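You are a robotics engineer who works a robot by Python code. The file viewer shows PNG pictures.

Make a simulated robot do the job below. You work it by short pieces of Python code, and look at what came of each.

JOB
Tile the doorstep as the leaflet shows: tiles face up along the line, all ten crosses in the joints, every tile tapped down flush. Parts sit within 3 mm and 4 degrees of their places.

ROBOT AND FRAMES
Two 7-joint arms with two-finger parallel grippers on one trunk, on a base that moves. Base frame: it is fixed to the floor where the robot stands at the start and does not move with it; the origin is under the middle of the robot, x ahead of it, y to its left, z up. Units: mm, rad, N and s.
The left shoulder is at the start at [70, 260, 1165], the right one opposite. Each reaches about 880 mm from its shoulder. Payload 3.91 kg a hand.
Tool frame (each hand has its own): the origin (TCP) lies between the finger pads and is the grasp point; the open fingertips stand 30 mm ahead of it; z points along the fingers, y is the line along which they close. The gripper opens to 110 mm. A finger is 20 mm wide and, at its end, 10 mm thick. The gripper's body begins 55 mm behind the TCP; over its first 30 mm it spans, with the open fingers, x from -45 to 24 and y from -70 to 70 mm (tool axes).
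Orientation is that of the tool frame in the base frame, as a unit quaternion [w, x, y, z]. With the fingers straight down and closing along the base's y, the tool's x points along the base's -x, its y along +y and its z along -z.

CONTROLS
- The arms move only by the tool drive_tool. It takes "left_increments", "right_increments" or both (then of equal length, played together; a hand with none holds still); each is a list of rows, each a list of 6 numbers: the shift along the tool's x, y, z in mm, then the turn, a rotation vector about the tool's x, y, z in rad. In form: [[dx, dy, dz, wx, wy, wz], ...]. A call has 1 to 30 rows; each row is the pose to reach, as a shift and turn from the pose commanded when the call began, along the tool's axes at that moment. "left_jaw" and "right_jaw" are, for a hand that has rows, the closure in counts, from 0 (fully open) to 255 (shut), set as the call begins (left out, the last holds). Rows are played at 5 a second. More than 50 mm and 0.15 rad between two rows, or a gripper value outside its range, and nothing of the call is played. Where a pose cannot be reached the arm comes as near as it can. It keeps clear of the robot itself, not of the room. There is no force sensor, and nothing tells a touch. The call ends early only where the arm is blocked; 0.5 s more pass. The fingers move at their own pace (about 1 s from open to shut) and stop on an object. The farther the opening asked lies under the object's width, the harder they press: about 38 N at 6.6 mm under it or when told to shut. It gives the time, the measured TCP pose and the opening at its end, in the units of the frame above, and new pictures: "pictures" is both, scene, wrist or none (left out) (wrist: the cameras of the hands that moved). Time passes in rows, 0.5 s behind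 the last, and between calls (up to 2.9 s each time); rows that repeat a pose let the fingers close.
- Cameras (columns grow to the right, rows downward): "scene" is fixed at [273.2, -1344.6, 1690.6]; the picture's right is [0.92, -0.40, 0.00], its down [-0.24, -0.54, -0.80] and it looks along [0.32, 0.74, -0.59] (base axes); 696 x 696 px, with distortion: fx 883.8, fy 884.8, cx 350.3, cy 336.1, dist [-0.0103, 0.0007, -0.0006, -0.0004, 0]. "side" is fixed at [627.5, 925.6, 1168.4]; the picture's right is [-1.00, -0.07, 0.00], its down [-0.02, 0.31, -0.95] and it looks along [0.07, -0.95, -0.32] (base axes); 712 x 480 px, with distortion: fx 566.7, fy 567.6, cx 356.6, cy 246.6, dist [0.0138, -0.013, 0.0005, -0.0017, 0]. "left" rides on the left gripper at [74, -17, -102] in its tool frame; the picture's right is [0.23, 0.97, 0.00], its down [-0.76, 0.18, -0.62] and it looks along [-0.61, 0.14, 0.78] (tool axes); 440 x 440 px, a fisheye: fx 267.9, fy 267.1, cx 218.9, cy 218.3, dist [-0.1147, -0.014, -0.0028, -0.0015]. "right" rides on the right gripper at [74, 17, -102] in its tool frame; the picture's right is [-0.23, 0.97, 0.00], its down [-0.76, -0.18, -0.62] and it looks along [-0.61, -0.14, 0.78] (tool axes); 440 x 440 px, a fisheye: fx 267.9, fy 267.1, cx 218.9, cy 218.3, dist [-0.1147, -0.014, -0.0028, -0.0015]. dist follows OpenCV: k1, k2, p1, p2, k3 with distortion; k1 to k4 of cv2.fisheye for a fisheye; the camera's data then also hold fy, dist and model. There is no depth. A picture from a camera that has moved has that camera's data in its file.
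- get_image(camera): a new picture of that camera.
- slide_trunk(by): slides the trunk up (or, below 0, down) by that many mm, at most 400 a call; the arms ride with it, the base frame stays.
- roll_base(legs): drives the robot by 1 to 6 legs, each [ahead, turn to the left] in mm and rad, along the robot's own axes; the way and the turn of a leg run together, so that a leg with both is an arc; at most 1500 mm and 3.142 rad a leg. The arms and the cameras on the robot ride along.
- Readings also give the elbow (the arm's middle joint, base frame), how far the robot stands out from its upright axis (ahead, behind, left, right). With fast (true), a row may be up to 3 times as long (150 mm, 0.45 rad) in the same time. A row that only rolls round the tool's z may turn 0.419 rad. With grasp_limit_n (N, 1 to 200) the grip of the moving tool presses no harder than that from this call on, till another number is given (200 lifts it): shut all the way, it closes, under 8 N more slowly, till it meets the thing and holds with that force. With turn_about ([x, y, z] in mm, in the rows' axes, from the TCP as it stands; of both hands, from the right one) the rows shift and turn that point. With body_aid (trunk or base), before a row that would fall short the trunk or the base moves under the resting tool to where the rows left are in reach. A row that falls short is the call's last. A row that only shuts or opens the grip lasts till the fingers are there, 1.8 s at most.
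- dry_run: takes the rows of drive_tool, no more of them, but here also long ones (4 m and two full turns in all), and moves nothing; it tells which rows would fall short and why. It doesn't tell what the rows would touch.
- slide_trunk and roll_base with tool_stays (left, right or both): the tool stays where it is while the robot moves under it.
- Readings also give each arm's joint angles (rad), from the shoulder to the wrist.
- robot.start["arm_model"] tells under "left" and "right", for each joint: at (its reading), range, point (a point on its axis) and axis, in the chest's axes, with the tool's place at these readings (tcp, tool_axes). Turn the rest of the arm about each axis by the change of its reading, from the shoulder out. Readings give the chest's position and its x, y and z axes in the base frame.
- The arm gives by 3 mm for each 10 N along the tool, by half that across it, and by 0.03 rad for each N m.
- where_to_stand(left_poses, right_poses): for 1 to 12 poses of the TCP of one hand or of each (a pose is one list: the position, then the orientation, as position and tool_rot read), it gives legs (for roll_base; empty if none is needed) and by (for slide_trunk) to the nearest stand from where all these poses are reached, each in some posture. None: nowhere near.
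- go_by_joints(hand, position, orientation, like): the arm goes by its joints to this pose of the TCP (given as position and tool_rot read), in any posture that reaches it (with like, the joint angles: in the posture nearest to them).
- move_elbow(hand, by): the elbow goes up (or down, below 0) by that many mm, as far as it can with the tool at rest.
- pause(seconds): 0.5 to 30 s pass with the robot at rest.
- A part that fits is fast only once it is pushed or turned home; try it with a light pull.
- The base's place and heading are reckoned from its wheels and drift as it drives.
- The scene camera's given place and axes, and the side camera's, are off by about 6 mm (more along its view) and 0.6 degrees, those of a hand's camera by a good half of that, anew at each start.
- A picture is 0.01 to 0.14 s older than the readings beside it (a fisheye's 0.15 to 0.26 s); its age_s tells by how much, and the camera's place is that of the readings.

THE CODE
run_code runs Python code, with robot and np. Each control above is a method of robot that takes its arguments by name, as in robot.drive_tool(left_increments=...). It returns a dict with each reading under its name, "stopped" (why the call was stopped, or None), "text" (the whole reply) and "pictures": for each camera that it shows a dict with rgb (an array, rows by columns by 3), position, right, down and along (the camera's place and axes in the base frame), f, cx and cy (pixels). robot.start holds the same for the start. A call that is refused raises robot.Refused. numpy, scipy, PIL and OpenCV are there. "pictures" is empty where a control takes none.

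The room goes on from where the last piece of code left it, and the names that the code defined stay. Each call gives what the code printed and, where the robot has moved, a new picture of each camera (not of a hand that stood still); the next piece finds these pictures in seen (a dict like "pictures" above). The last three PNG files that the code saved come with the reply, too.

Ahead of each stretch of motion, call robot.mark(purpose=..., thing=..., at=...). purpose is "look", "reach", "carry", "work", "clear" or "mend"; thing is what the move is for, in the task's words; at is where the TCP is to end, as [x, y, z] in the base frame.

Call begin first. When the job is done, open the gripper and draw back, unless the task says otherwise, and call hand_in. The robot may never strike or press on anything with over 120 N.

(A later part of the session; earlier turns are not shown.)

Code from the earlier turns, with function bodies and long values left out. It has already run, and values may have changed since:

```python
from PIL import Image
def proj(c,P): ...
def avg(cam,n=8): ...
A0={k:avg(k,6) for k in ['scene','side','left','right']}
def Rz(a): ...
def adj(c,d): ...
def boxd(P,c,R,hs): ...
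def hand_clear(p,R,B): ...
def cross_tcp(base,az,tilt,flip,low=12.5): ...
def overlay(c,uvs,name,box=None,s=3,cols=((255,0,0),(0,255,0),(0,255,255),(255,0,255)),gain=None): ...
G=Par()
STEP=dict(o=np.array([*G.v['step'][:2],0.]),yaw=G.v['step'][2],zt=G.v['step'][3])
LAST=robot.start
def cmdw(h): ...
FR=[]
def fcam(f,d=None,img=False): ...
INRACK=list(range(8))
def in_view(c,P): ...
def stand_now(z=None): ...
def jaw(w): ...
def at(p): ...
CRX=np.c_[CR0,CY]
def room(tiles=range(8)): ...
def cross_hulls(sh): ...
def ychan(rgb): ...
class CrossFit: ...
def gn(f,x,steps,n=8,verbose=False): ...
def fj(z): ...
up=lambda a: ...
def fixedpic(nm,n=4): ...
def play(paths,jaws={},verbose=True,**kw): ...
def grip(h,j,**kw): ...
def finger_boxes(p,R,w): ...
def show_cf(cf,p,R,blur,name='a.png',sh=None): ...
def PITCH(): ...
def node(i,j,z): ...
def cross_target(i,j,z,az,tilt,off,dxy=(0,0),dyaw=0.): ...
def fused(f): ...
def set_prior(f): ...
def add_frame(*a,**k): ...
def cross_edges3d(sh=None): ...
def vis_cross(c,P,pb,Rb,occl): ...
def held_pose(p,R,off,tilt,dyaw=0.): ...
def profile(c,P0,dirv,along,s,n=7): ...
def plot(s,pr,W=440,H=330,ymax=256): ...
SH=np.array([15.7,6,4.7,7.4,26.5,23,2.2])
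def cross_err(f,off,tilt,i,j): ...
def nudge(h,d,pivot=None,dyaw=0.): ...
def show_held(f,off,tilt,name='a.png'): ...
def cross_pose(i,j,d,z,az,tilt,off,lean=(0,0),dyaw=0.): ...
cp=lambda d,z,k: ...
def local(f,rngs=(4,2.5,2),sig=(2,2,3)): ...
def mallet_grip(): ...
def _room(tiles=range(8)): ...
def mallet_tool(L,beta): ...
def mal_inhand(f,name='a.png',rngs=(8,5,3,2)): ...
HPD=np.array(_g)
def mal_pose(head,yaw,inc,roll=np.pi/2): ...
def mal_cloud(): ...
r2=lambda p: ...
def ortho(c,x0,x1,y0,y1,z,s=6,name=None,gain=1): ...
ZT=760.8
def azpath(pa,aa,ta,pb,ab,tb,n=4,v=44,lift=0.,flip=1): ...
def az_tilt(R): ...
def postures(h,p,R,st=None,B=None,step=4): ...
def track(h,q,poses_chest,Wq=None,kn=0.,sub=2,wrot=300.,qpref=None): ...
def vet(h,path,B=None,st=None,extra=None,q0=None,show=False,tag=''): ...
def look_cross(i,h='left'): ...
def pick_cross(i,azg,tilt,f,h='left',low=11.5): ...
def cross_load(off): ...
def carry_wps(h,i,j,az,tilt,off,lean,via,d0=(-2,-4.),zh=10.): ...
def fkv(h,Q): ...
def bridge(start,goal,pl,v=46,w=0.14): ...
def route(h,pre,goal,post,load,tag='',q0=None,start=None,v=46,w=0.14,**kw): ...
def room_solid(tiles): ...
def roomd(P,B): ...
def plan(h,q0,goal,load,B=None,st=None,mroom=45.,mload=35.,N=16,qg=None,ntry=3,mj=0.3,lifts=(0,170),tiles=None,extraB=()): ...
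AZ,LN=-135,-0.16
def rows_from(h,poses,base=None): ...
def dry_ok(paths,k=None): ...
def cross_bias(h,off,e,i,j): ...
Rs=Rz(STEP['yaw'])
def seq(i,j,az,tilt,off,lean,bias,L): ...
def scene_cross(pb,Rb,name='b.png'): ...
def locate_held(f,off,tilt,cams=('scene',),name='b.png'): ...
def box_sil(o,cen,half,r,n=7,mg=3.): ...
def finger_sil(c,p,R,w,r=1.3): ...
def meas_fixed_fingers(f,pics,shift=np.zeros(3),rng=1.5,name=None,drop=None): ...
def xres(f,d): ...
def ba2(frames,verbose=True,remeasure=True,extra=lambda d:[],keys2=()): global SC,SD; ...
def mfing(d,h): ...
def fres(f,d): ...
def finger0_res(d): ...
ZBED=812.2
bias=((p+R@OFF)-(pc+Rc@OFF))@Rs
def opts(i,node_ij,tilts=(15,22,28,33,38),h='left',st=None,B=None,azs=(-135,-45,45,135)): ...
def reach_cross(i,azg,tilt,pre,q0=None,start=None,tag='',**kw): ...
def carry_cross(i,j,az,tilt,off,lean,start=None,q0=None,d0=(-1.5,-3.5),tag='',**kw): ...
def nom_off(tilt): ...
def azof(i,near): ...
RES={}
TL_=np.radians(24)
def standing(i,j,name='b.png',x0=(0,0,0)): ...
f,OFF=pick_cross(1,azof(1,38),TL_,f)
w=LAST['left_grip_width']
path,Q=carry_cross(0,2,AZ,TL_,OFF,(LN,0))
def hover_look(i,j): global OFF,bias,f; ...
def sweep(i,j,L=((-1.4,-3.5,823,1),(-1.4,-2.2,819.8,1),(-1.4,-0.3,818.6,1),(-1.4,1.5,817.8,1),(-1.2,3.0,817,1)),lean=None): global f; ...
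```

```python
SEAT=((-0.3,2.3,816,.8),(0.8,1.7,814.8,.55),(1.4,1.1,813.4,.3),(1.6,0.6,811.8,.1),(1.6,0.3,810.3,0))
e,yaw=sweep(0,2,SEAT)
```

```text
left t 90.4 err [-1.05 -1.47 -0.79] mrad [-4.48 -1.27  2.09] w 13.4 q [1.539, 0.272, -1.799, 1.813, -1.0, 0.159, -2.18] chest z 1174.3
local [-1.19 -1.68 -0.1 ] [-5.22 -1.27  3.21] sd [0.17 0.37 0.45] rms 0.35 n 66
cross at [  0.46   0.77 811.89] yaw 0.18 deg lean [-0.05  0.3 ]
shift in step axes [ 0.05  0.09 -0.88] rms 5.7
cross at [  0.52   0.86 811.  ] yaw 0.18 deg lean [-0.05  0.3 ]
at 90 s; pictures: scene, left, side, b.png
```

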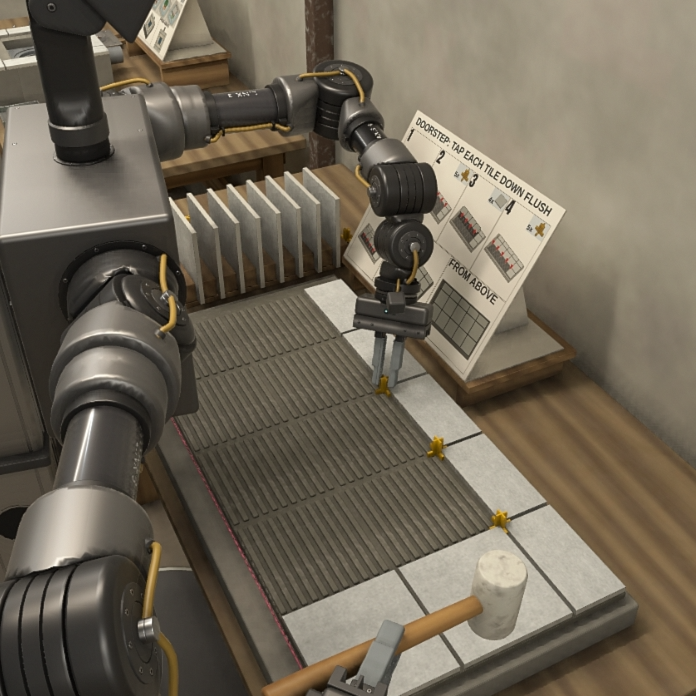

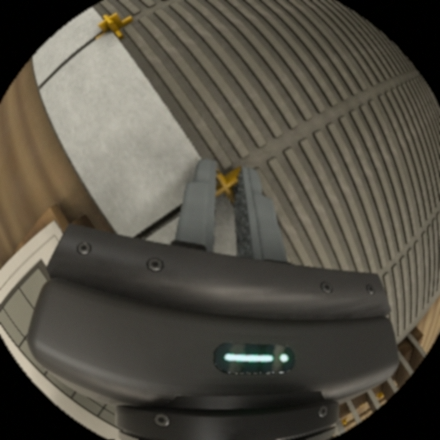

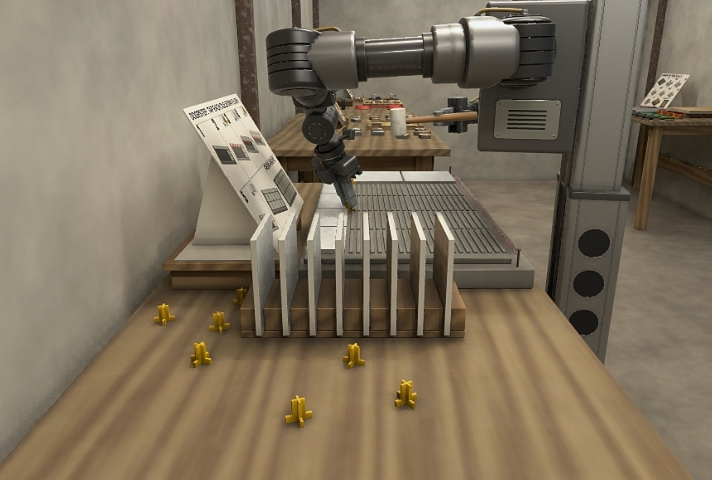

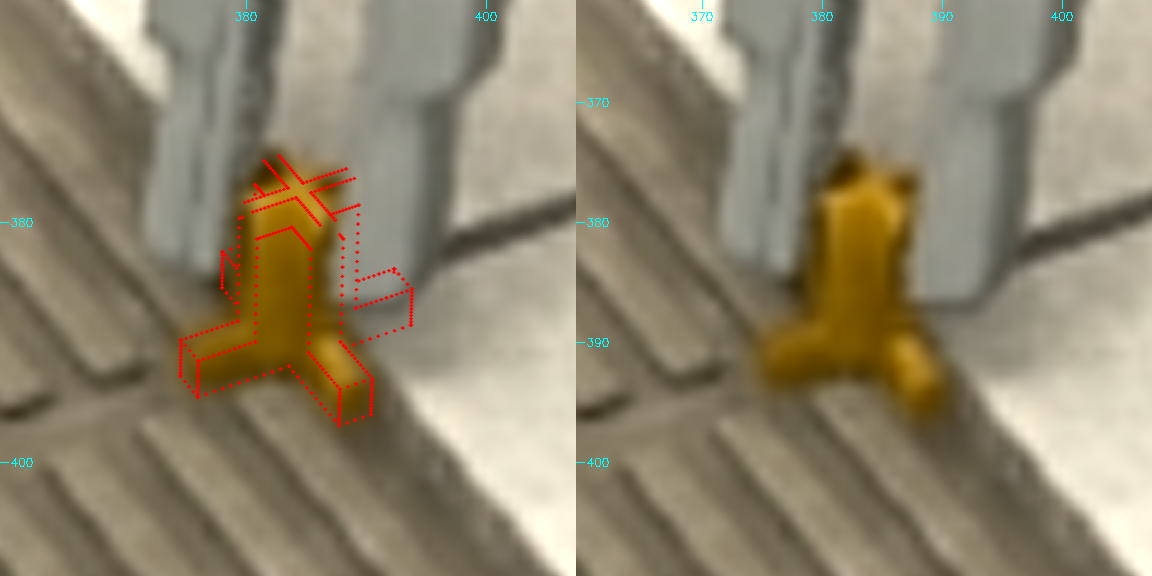

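```python
p0,R0=cmdw('left'); pre=[(p0+[0,0,22],R0,20),(p0+[0,0,45],R0,35)]; RES={}; st=stand_now()
def try_cross(i,near,t,ij,azs=(-135,),lean=None,**kw):
    tl=np.radians(t); path,Q,pg,Rg=reach_cross(i,azof(i,near),tl,pre,tag='cross %d az %d t%d reach '%(i,near,t)); RES[i,near,t]=(path,Q)
    if path is None: return
    st=stand_now(); qg=track('left',Q[-1],[((pg-[st[0],st[1],st[3]])@Rz(st[2]),Rz(st[2]).T@Rg)])[0][-1]; print('   hand clear at grip %.0f'%hand_clear(pg,Rg,room(INRACK)))
    for az in azs: carry_cross(*ij,az,tl,nom_off(tl),lean or (LN,0),start=(pg,Rg),q0=qg,tag='   az %d '%az,**kw)
try_cross(7,-29,26,(0,3))
try_cross(5,28,26,(0,3))
try_cross(6,-20,26,(0,3))
```

```text
cross 7 az -29 t26 reach cost 0.36 left 22 rows: joint margin 0.30@12, chest 100@0, arm-room 63@8, hand-room 31@8, load-room 8@0, miss 0.0 mm 0.000 rad end q [ 1.47  1.09 -1.8   1.24 -0.8   0.14 -1.73] max dq 0.11
   hand clear at grip 34
   az -135 cost 0.22 left 21 rows: joint margin 0.30@8, chest 151@20, arm-room 51@0, hand-room 34@0, load-room -3@0, miss 0.0 mm 0.000 rad end q [ 1.51  0.8  -1.79  2.1  -0.92  0.2  -2.46] max dq 0.09
cross 5 az 28 t26 reach cost 0.37 left 27 rows: joint margin 0.25@15, chest 101@0, arm-room 36@26, hand-room -3@24, load-room 8@0, miss 0.0 mm 0.000 rad end q [ 1.51  1.36 -1.86  1.58 -0.9  -0.34 -0.79] max dq 0.08
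   hand clear at grip -1
   az -135 cost 0.26 left 28 rows: joint margin 0.31@13, chest 151@27, arm-room 9@0, hand-room -2@1, load-room -3@0, miss 0.0 mm 0.000 rad end q [ 1.51  0.8  -1.79  2.1  -0.92  0.2  -2.46] max dq 0.08
cross 6 az -20 t26 reach cost 1.03 left 22 rows: joint margin 0.29@12, chest 101@0, arm-room 35@21, hand-room -4@21, load-room 8@0, miss 0.0 mm 0.000 rad end q [ 1.5   1.37 -1.86  1.67 -0.76 -0.08 -1.52] max dq 0.11
   hand clear at grip -4
   az -135 cost 0.23 left 22 rows: joint margin 0.35@15, chest 151@21, arm-room 8@0, hand-room -4@0, load-room -2@0, miss 0.0 mm 0.000 rad end q [ 1.53  0.8  -1.81  2.1  -0.9   0.21 -2.46] max dq 0.08
at 90 s; pictures: none, as the robot has not moved
```

```python
Bw=room(INRACK); wall=Bw[-1]; tab=Bw[0]
def boxwire(b,n=60):
    c,R,h=b; L=[]
    for a in range(3):
        o=[k for k in range(3) if k!=a]
        for s1_ in(-1,1):
            for s2_ in(-1,1):
                P=np.zeros((n,3)); P[:,a]=np.linspace(-h[a],h[a],n); P[:,o[0]]=s1_*h[o[0]]; P[:,o[1]]=s2_*h[o[1]]; L.append(P)
    return np.vstack(L)@R.T+c
WB=np.c_[np.full(200,-100.),np.linspace(-2000,3000,200),np.full(200,-1000.)]@wall[1].T+wall[0]
TW=boxwire(tab); TW=TW[TW[:,2]>760]
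ims=[]
for k in (28,34,2,0):
    c=fcam(FR[k],img=True); ims.append(overlay(c,[proj(c,WB[in_view(c,WB)]),proj(c,TW[in_view(c,TW)])],None,None,1.6,gain=1))
Image.fromarray(np.vstack([np.hstack(ims[:2]),np.hstack(ims[2:])])).save('a.png')
pg,Rg=cross_tcp([*CRX[7,:2],ZT],azof(7,-29),np.radians(26),1,11.5); X=HPD@Rg.T+pg; k=X[:,0].argmax(); print(X[k],[ (i,round(boxd(X,*b).min())) for i,b in enumerate(Bw)] if True else '')
```

```text
[1049.85  127.69  948.94] [(0, 73), (1, 196), (2, 71), (3, 351), (4, 311), (5, 271), (6, 231), (7, 191), (8, 151), (9, 111), (10, 71), (11, 103), (12, 81), (13, 147), (14, 34), (15, 179)]
at 90 s; pictures: a.png
```

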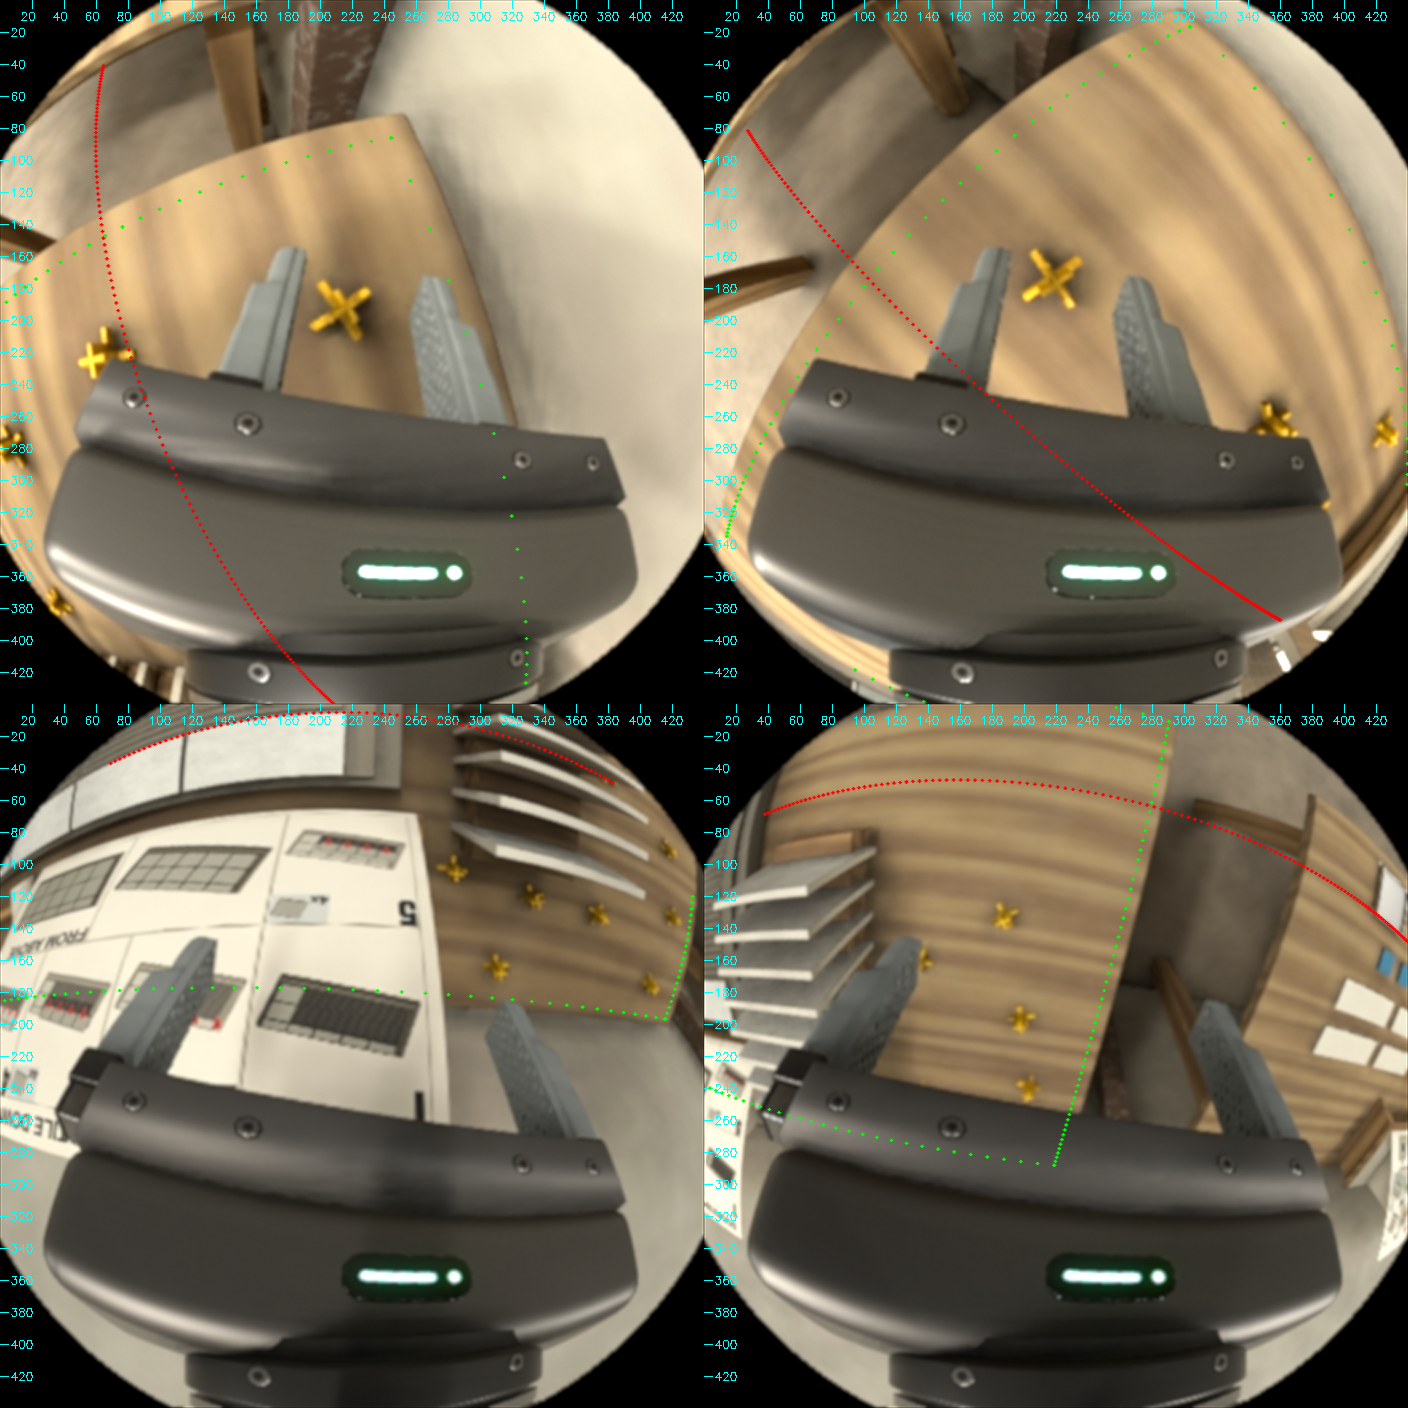

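```python
wall=Bw[14]; print(wall)
WB=np.c_[np.full(200,-100.),np.linspace(-2000,3000,200),np.full(200,-1000.)]@wall[1].T+wall[0]
ims=[]
for k,box in ((28,(100,0,280,130)),(34,(110,0,290,130)),(0,(200,130,380,260))):
    c=fcam(FR[k],img=True); c['rgb']=255*(np.clip(c['rgb'],0,255)/255)**0.5; ims.append(overlay(c,[proj(c,WB[in_view(c,WB)]),proj(c,(WB-[50,0,0])[in_view(c,WB)]),proj(c,(WB+[100,0,0])[in_view(c,WB)])],None,box,4.5,gain=1))
Image.fromarray(np.vstack(ims)).save('a.png')
c=adj(A0['scene'],G.v['scene']); overlay(c,[proj(c,WB[in_view(c,WB)]),proj(c,(WB+[0,0,760])[in_view(c,WB+[0,0,760])])],'b.png',None,1.6)
c=adj(A0['side'],G.v['side']); overlay(c,[proj(c,WB[in_view(c,WB)]),proj(c,(WB+[0,0,760])[in_view(c,WB+[0,0,760])])],'c.png',None,1.8)
```

```text
(array([1190.,    0., 1000.]), array([[ 1.  , -0.05,  0.  ],
       [ 0.05,  1.  ,  0.  ],
       [ 0.  ,  0.  ,  1.  ]]), array([ 100., 2000., 1000.]))
at 90 s; pictures: a.png, b.png, c.png
```

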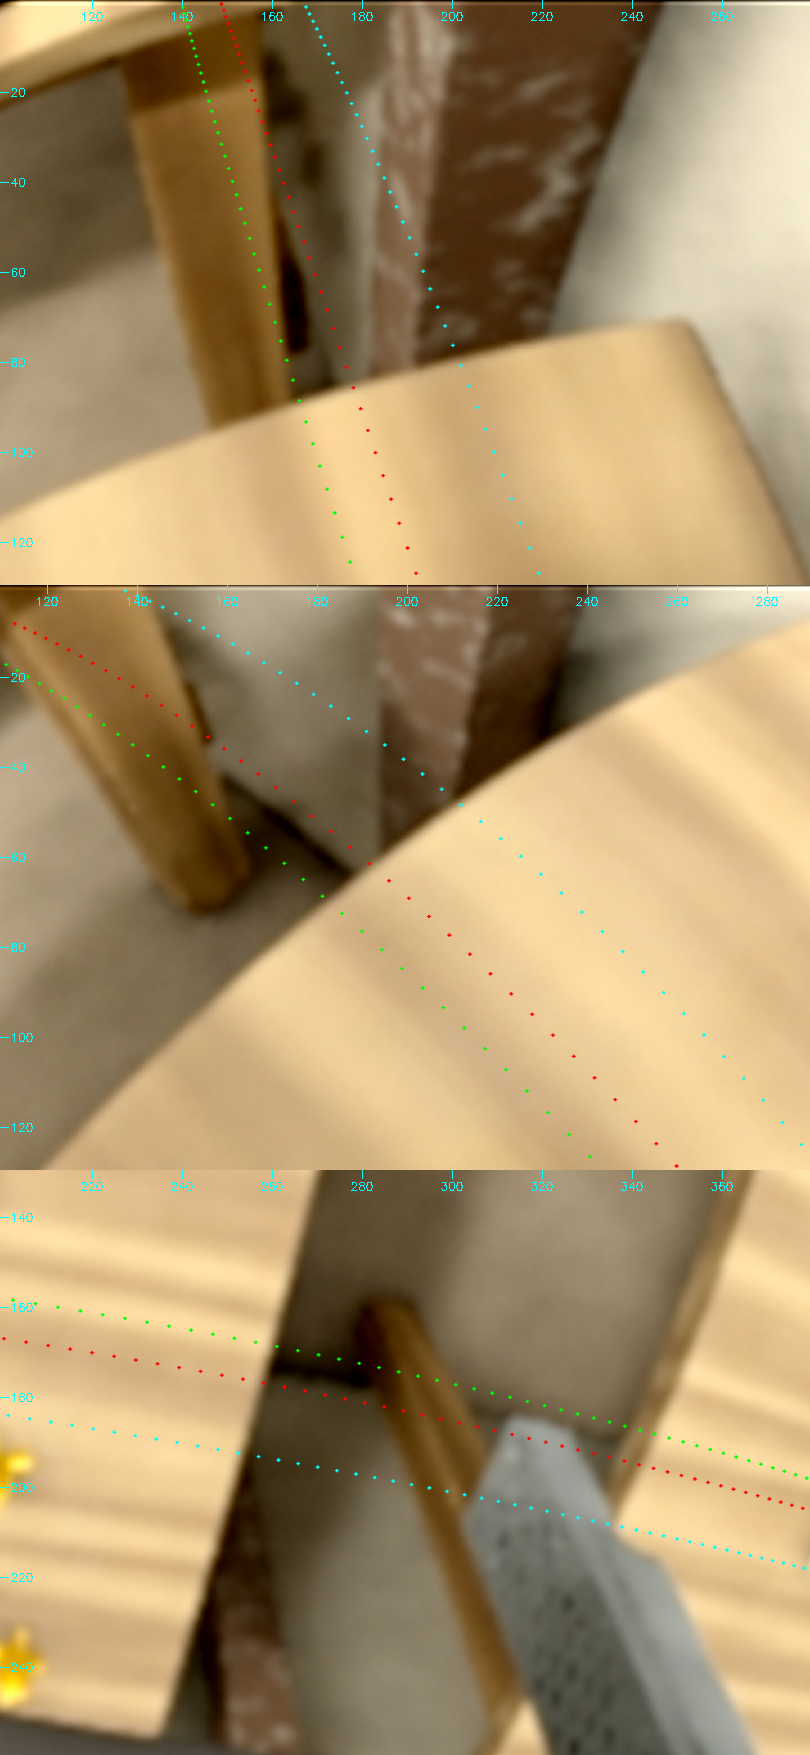

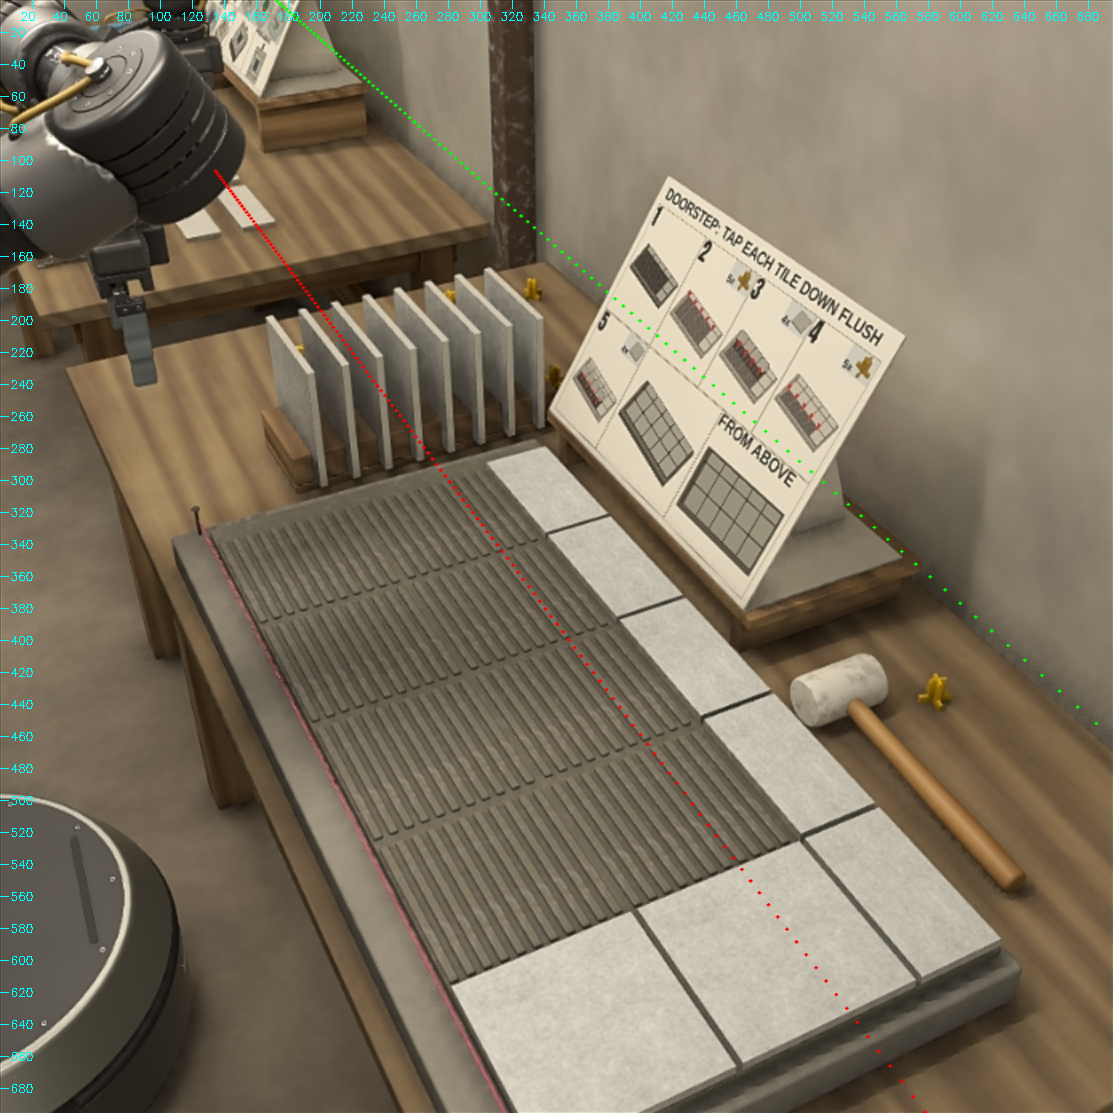

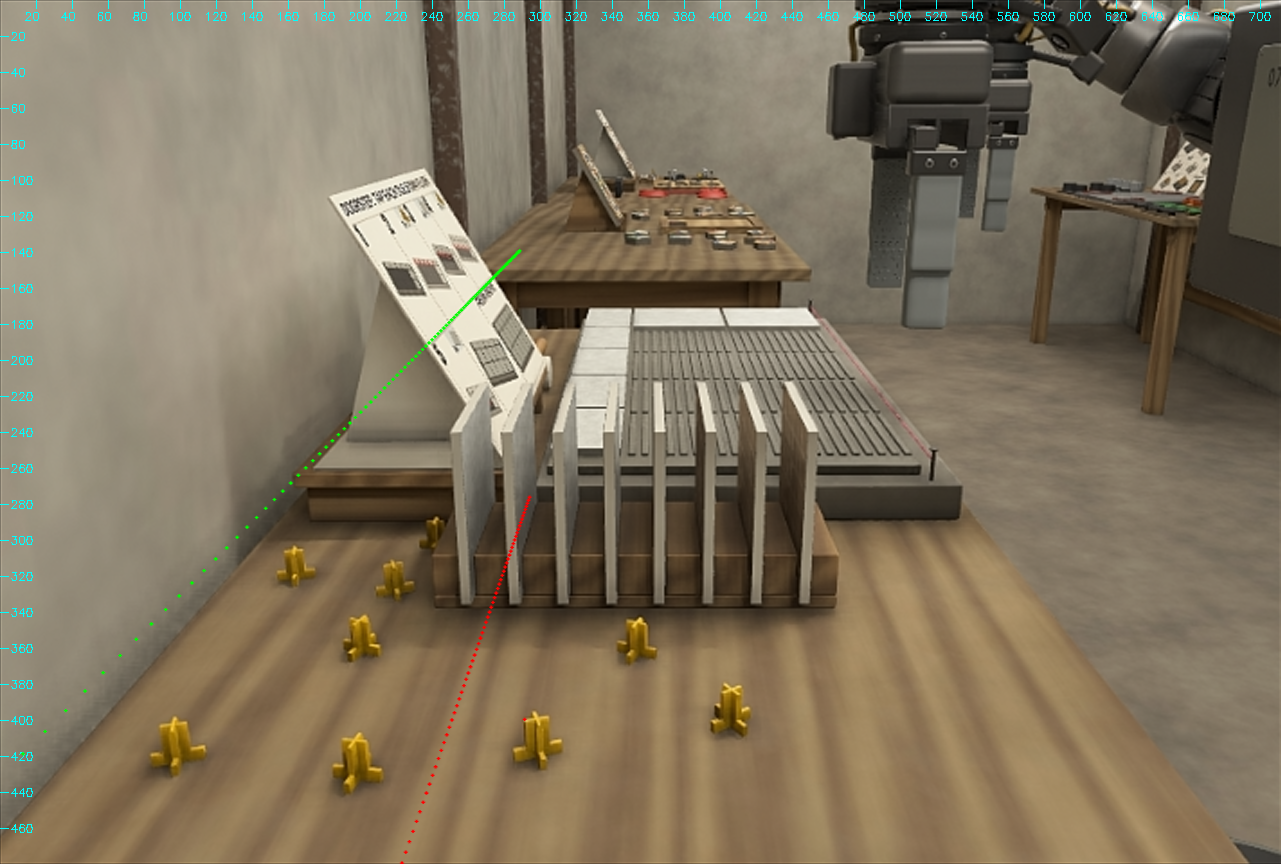

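```python
try_cross(7,-29,30,(0,3)); TL_=np.radians(30); path,Q=RES[7,-29,30]; dry_ok({'left':path})
def release_go(path):
    robot.mark(purpose='clear',thing='cross',at=at(cmdw('left')[0]+[0,0,45])); grip('left',jaw(42))
    robot.mark(purpose='reach',thing='cross',at=at(path[-1][0])); return play({'left':path})
release_go(path); f=look_cross(7); standing(0,2)
```

```text
cross 7 az -29 t30 reach cost 0.34 left 22 rows: joint margin 0.23@11, chest 101@0, arm-room 57@21, hand-room 31@8, load-room 8@0, miss 0.0 mm 0.000 rad end q [ 1.45  1.13 -1.81  1.29 -0.7   0.14 -1.72] max dq 0.11
   hand clear at grip 43
   az -135 cost 0.22 left 21 rows: joint margin 0.33@9, chest 152@20, arm-room 39@0, hand-room 42@4, load-room -4@0, miss 0.0 mm 0.000 rad end q [ 1.5   0.82 -1.8   2.07 -0.88  0.27 -2.51] max dq 0.10
dry: every row is in reach
left t 91.2 err [ 0.25 -0.67 -0.29] mrad [ 1.49 -2.63  2.65] w 41.3 q [1.545, 0.269, -1.801, 1.813, -1.005, 0.159, -2.176] chest z 1172.7
left t 96.0 err [ 2.07 -1.28  1.17] mrad [-1.71  1.65  2.35] w 41.3 q [1.442, 1.131, -1.782, 1.29, -0.723, 0.133, -1.726] chest z 1172.3
cross 7 [994.96 116.01] 15.208086383133043 moved [1.46 0.71] rms 2.4
cross at node (0, 2) [-0.34  0.05] yaw 3.1 rms 6.7
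at 96 s; pictures: scene, left, side, a.png, b.png
```

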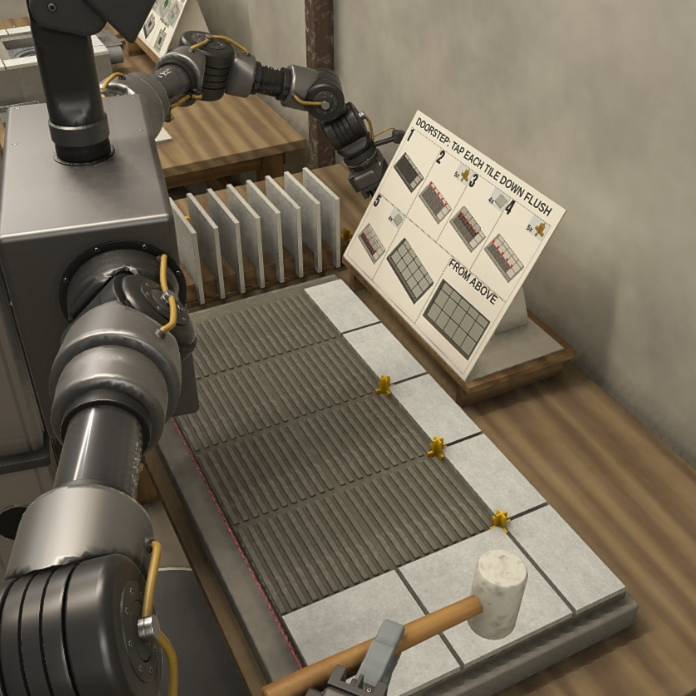

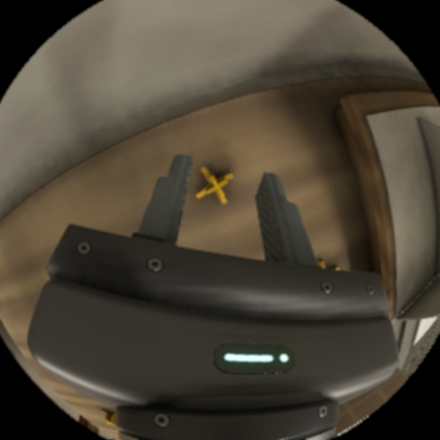

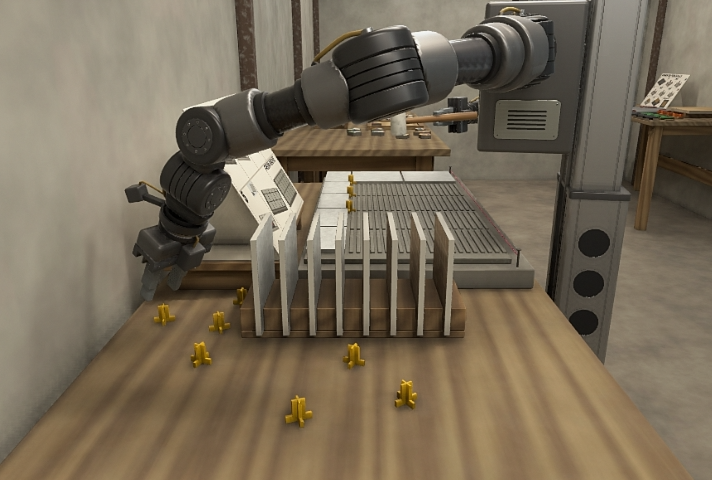

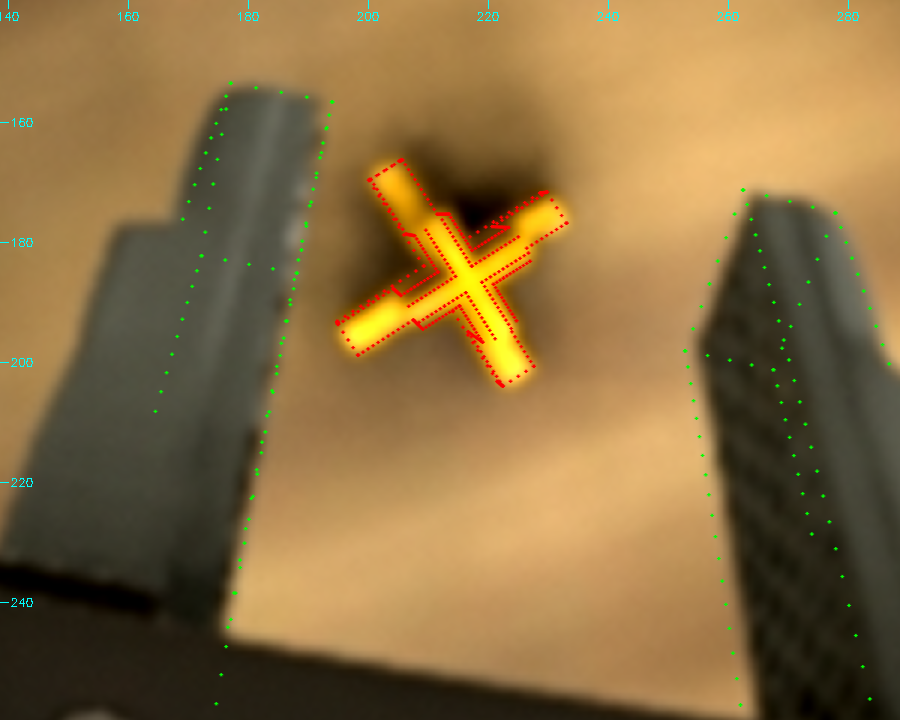

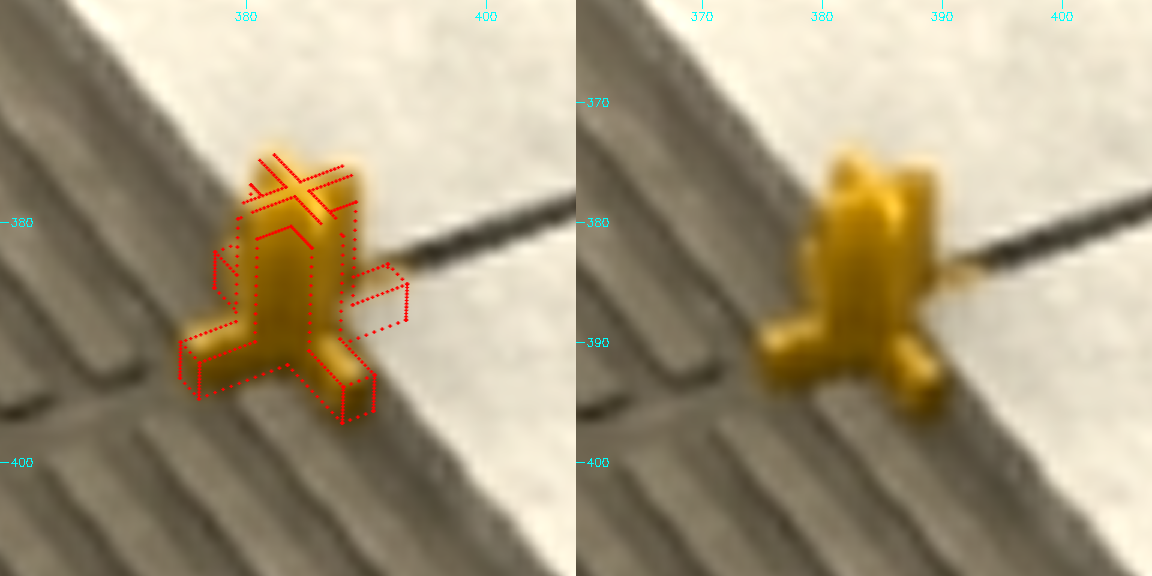

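```python
f,OFF=pick_cross(7,azof(7,-29),TL_,f)
w=LAST['left_grip_width']; assert 11.5<w<15.5
path,Q=carry_cross(0,3,AZ,TL_,OFF,(LN,0)); dry_ok({'left':path})
robot.mark(purpose='carry',thing='cross',at=at(path[-1][0]))
r=play({'left':path})
e,yaw=hover_look(0,3)
```

```text
left 4 rows: joint margin 0.76@0, chest 174@3, arm-room 38@3, hand-room 43@2, load-room 12@3, miss 0.0 mm 0.000 rad end q [ 1.37  1.1  -1.8   1.23 -0.64  0.16 -1.76] max dq 0.03
left t 98.8 err [ 0.31  0.63 -1.73] mrad [0.88 0.3  1.36] w 13.1 q [1.363, 1.101, -1.791, 1.223, -0.644, 0.161, -1.763] chest z 1172.3
off [-12.15   0.75  41.27]
cost 0.23 left 20 rows: joint margin 0.30@9, chest 153@19, arm-room 40@0, hand-room 41@13, load-room -3@0, miss 0.0 mm 0.000 rad end q [ 1.5   0.82 -1.79  2.07 -0.89  0.28 -2.51] max dq 0.08
dry: every row is in reach
left t 103.2 err [-0.48 -2.02 -0.71] mrad [-3.16  1.63 -1.54] w 13.1 q [1.497, 0.819, -1.812, 2.061, -0.866, 0.276, -2.512] chest z 1175.0
local [-1.04 -1.85 -0.42] [-2.32  0.67 -0.62] sd [0.19 0.36 0.5 ] rms 0.28 n 94
cross at [ -2.7   -5.36 829.16] yaw -0.03 deg lean [0.05 9.26]
shift in step axes [-0.73 -0.54 -0.58] rms 5.9
cross at [ -3.44  -5.9  828.58] yaw -0.03 deg lean [0.05 9.26]
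bias [-1.21 -1.86 -0.38]
at 103 s; pictures: scene, left, side, b.png, a.png
```

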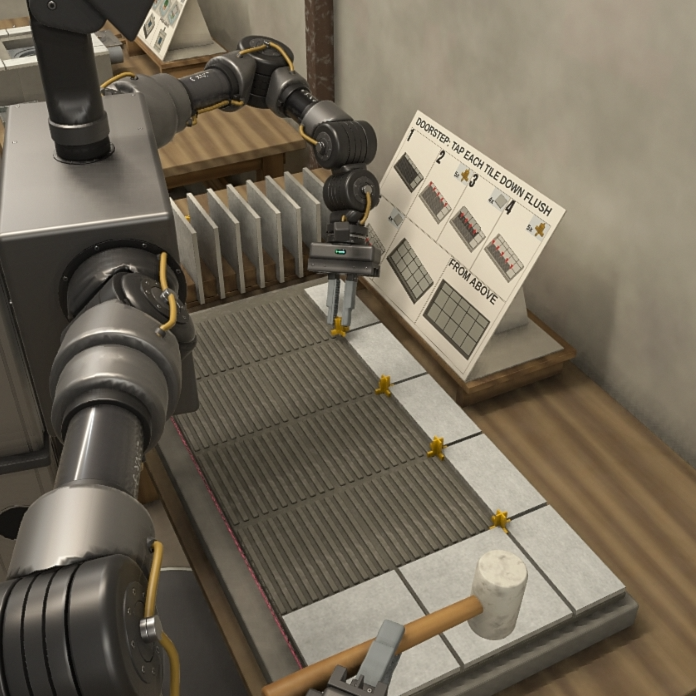

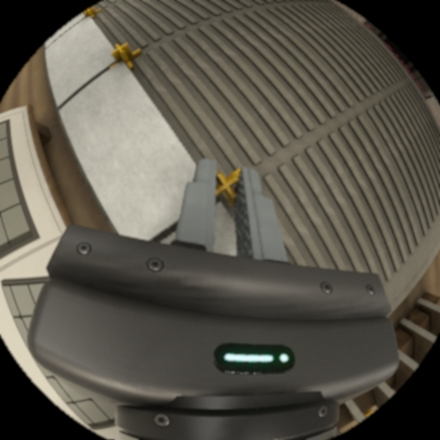

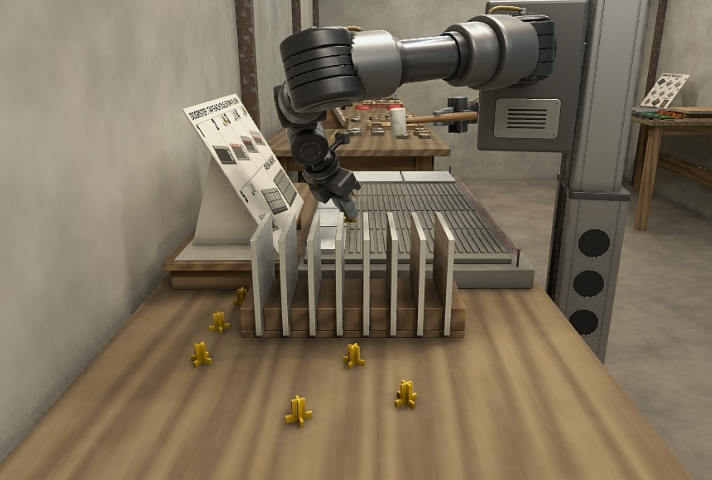

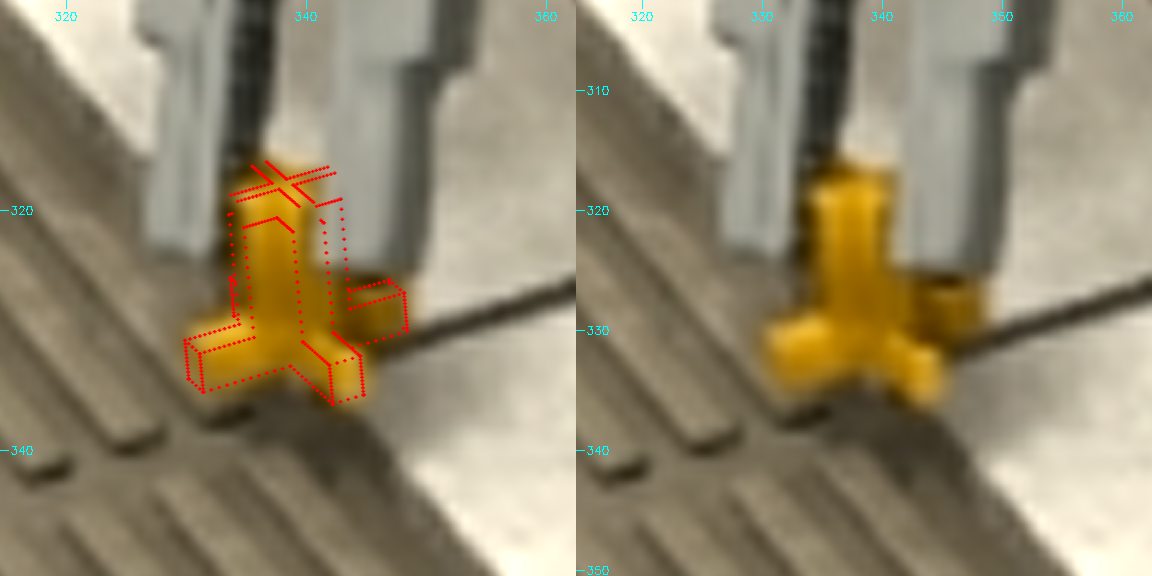

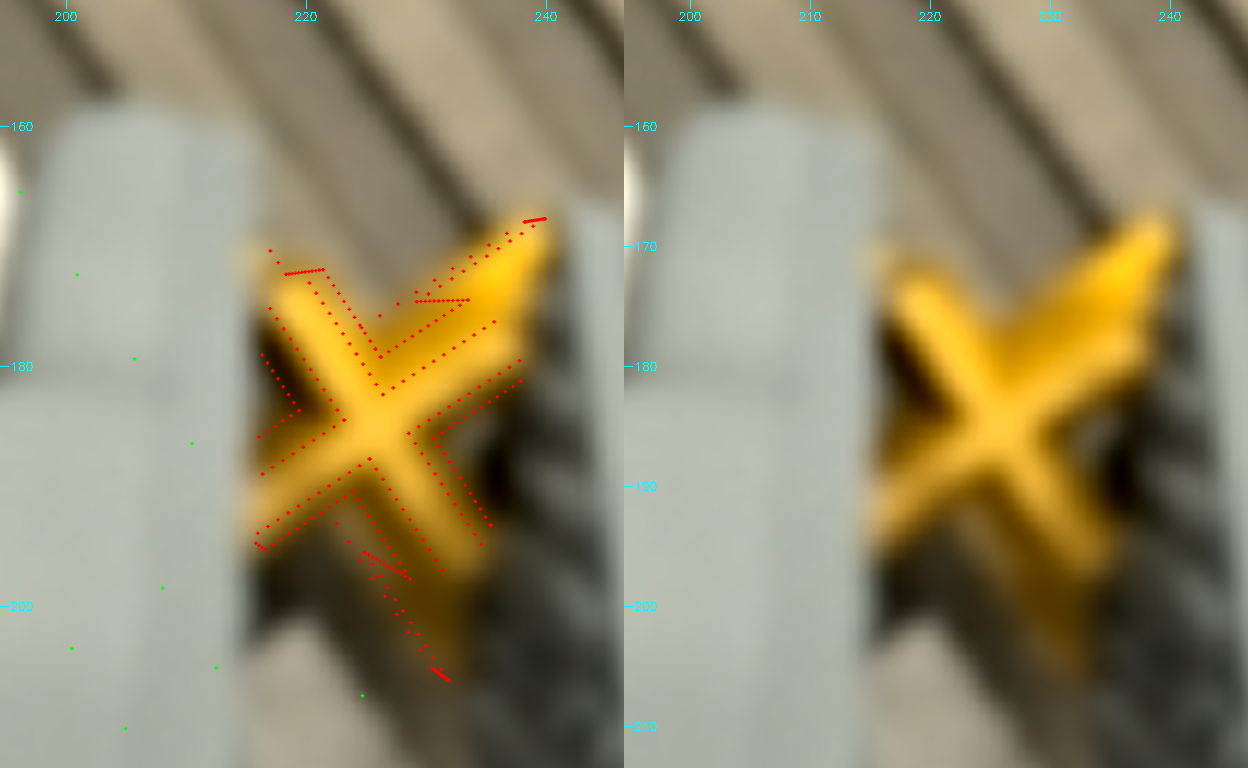

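```python
e,yaw=sweep(0,3)
if e[2]<819.3 and abs(e[1])<1.4: e,yaw=sweep(0,3,SEAT)
```

```text
left t 104.5 err [ 0.9  -3.93  2.28] mrad [-13.03  -0.34  -5.37] w 13.1 q [1.478, 0.834, -1.819, 2.039, -0.857, 0.284, -2.559] chest z 1175.5
local [ 0.21 -3.73  1.79] [-11.83   0.3   -3.33] sd [0.18 0.38 0.48] rms 0.30 n 90
cross at [ -0.13   0.67 819.35] yaw -0.18 deg lean [0.09 9.79]
shift in step axes [-0.09  0.15  0.37] rms 5.5
cross at [ -0.22   0.82 819.73] yaw -0.18 deg lean [0.09 9.79]
at 104 s; pictures: scene, left, side, b.png
```

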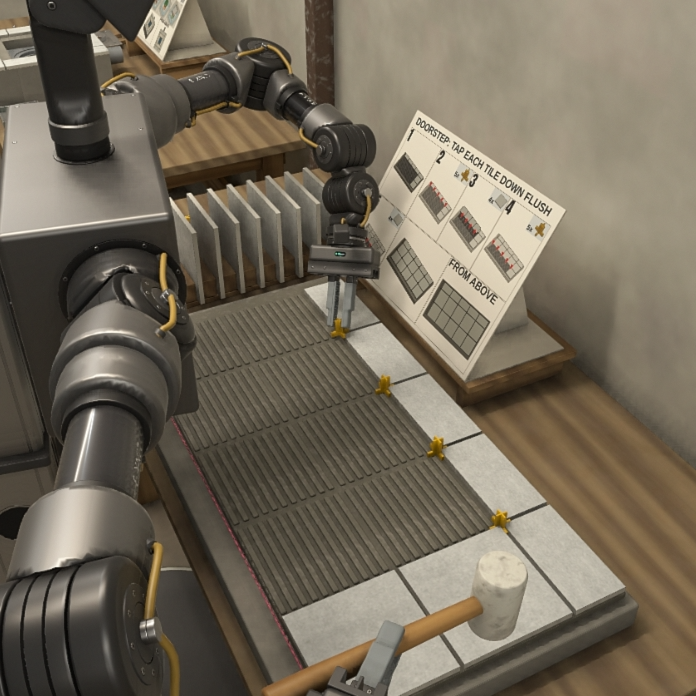

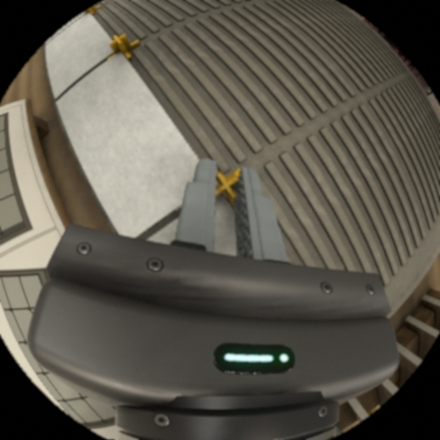

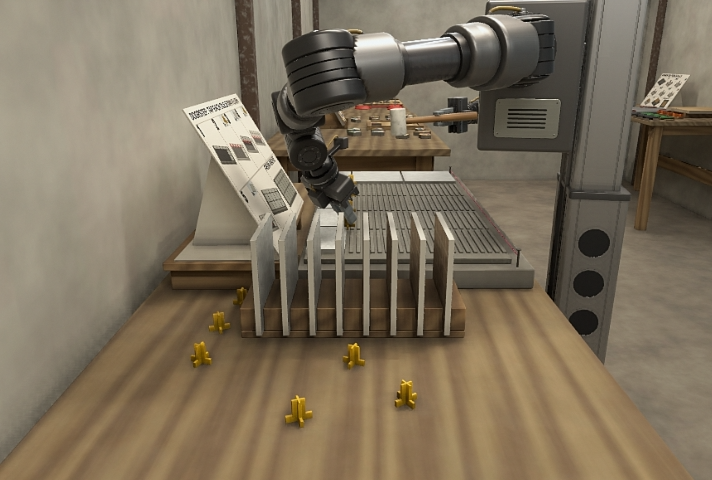

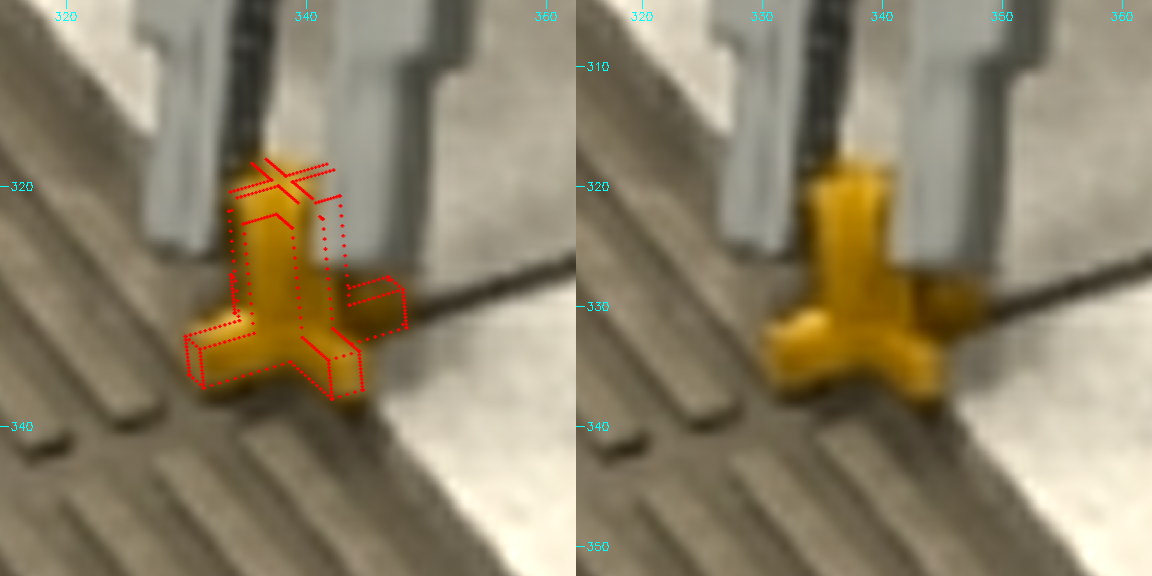

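```python
e,yaw=sweep(0,3,((-1.2,2.4,815.8,.8),(-0.9,1.7,814.6,.55),(-0.4,1.1,813.2,.3),(0,0.6,811.6,.1),(0.2,0.3,810,0)))
```

```text
left t 105.8 err [-2.   -1.71  1.02] mrad [-3.34  3.06 -0.78] w 13.1 q [1.525, 0.717, -1.84, 2.021, -0.974, 0.244, -2.428] chest z 1173.6
local [-1.37 -1.81  1.64] [-3.53  2.37  0.24] sd [0.17 0.36 0.44] rms 0.37 n 70
cross at [ -0.19   0.3  812.06] yaw 0.01 deg lean [0.15 0.19]
shift in step axes [-0.41 -0.47  0.66] rms 6.1
cross at [ -0.6   -0.17 812.72] yaw 0.01 deg lean [0.15 0.19]
at 106 s; pictures: scene, left, side, b.png
```

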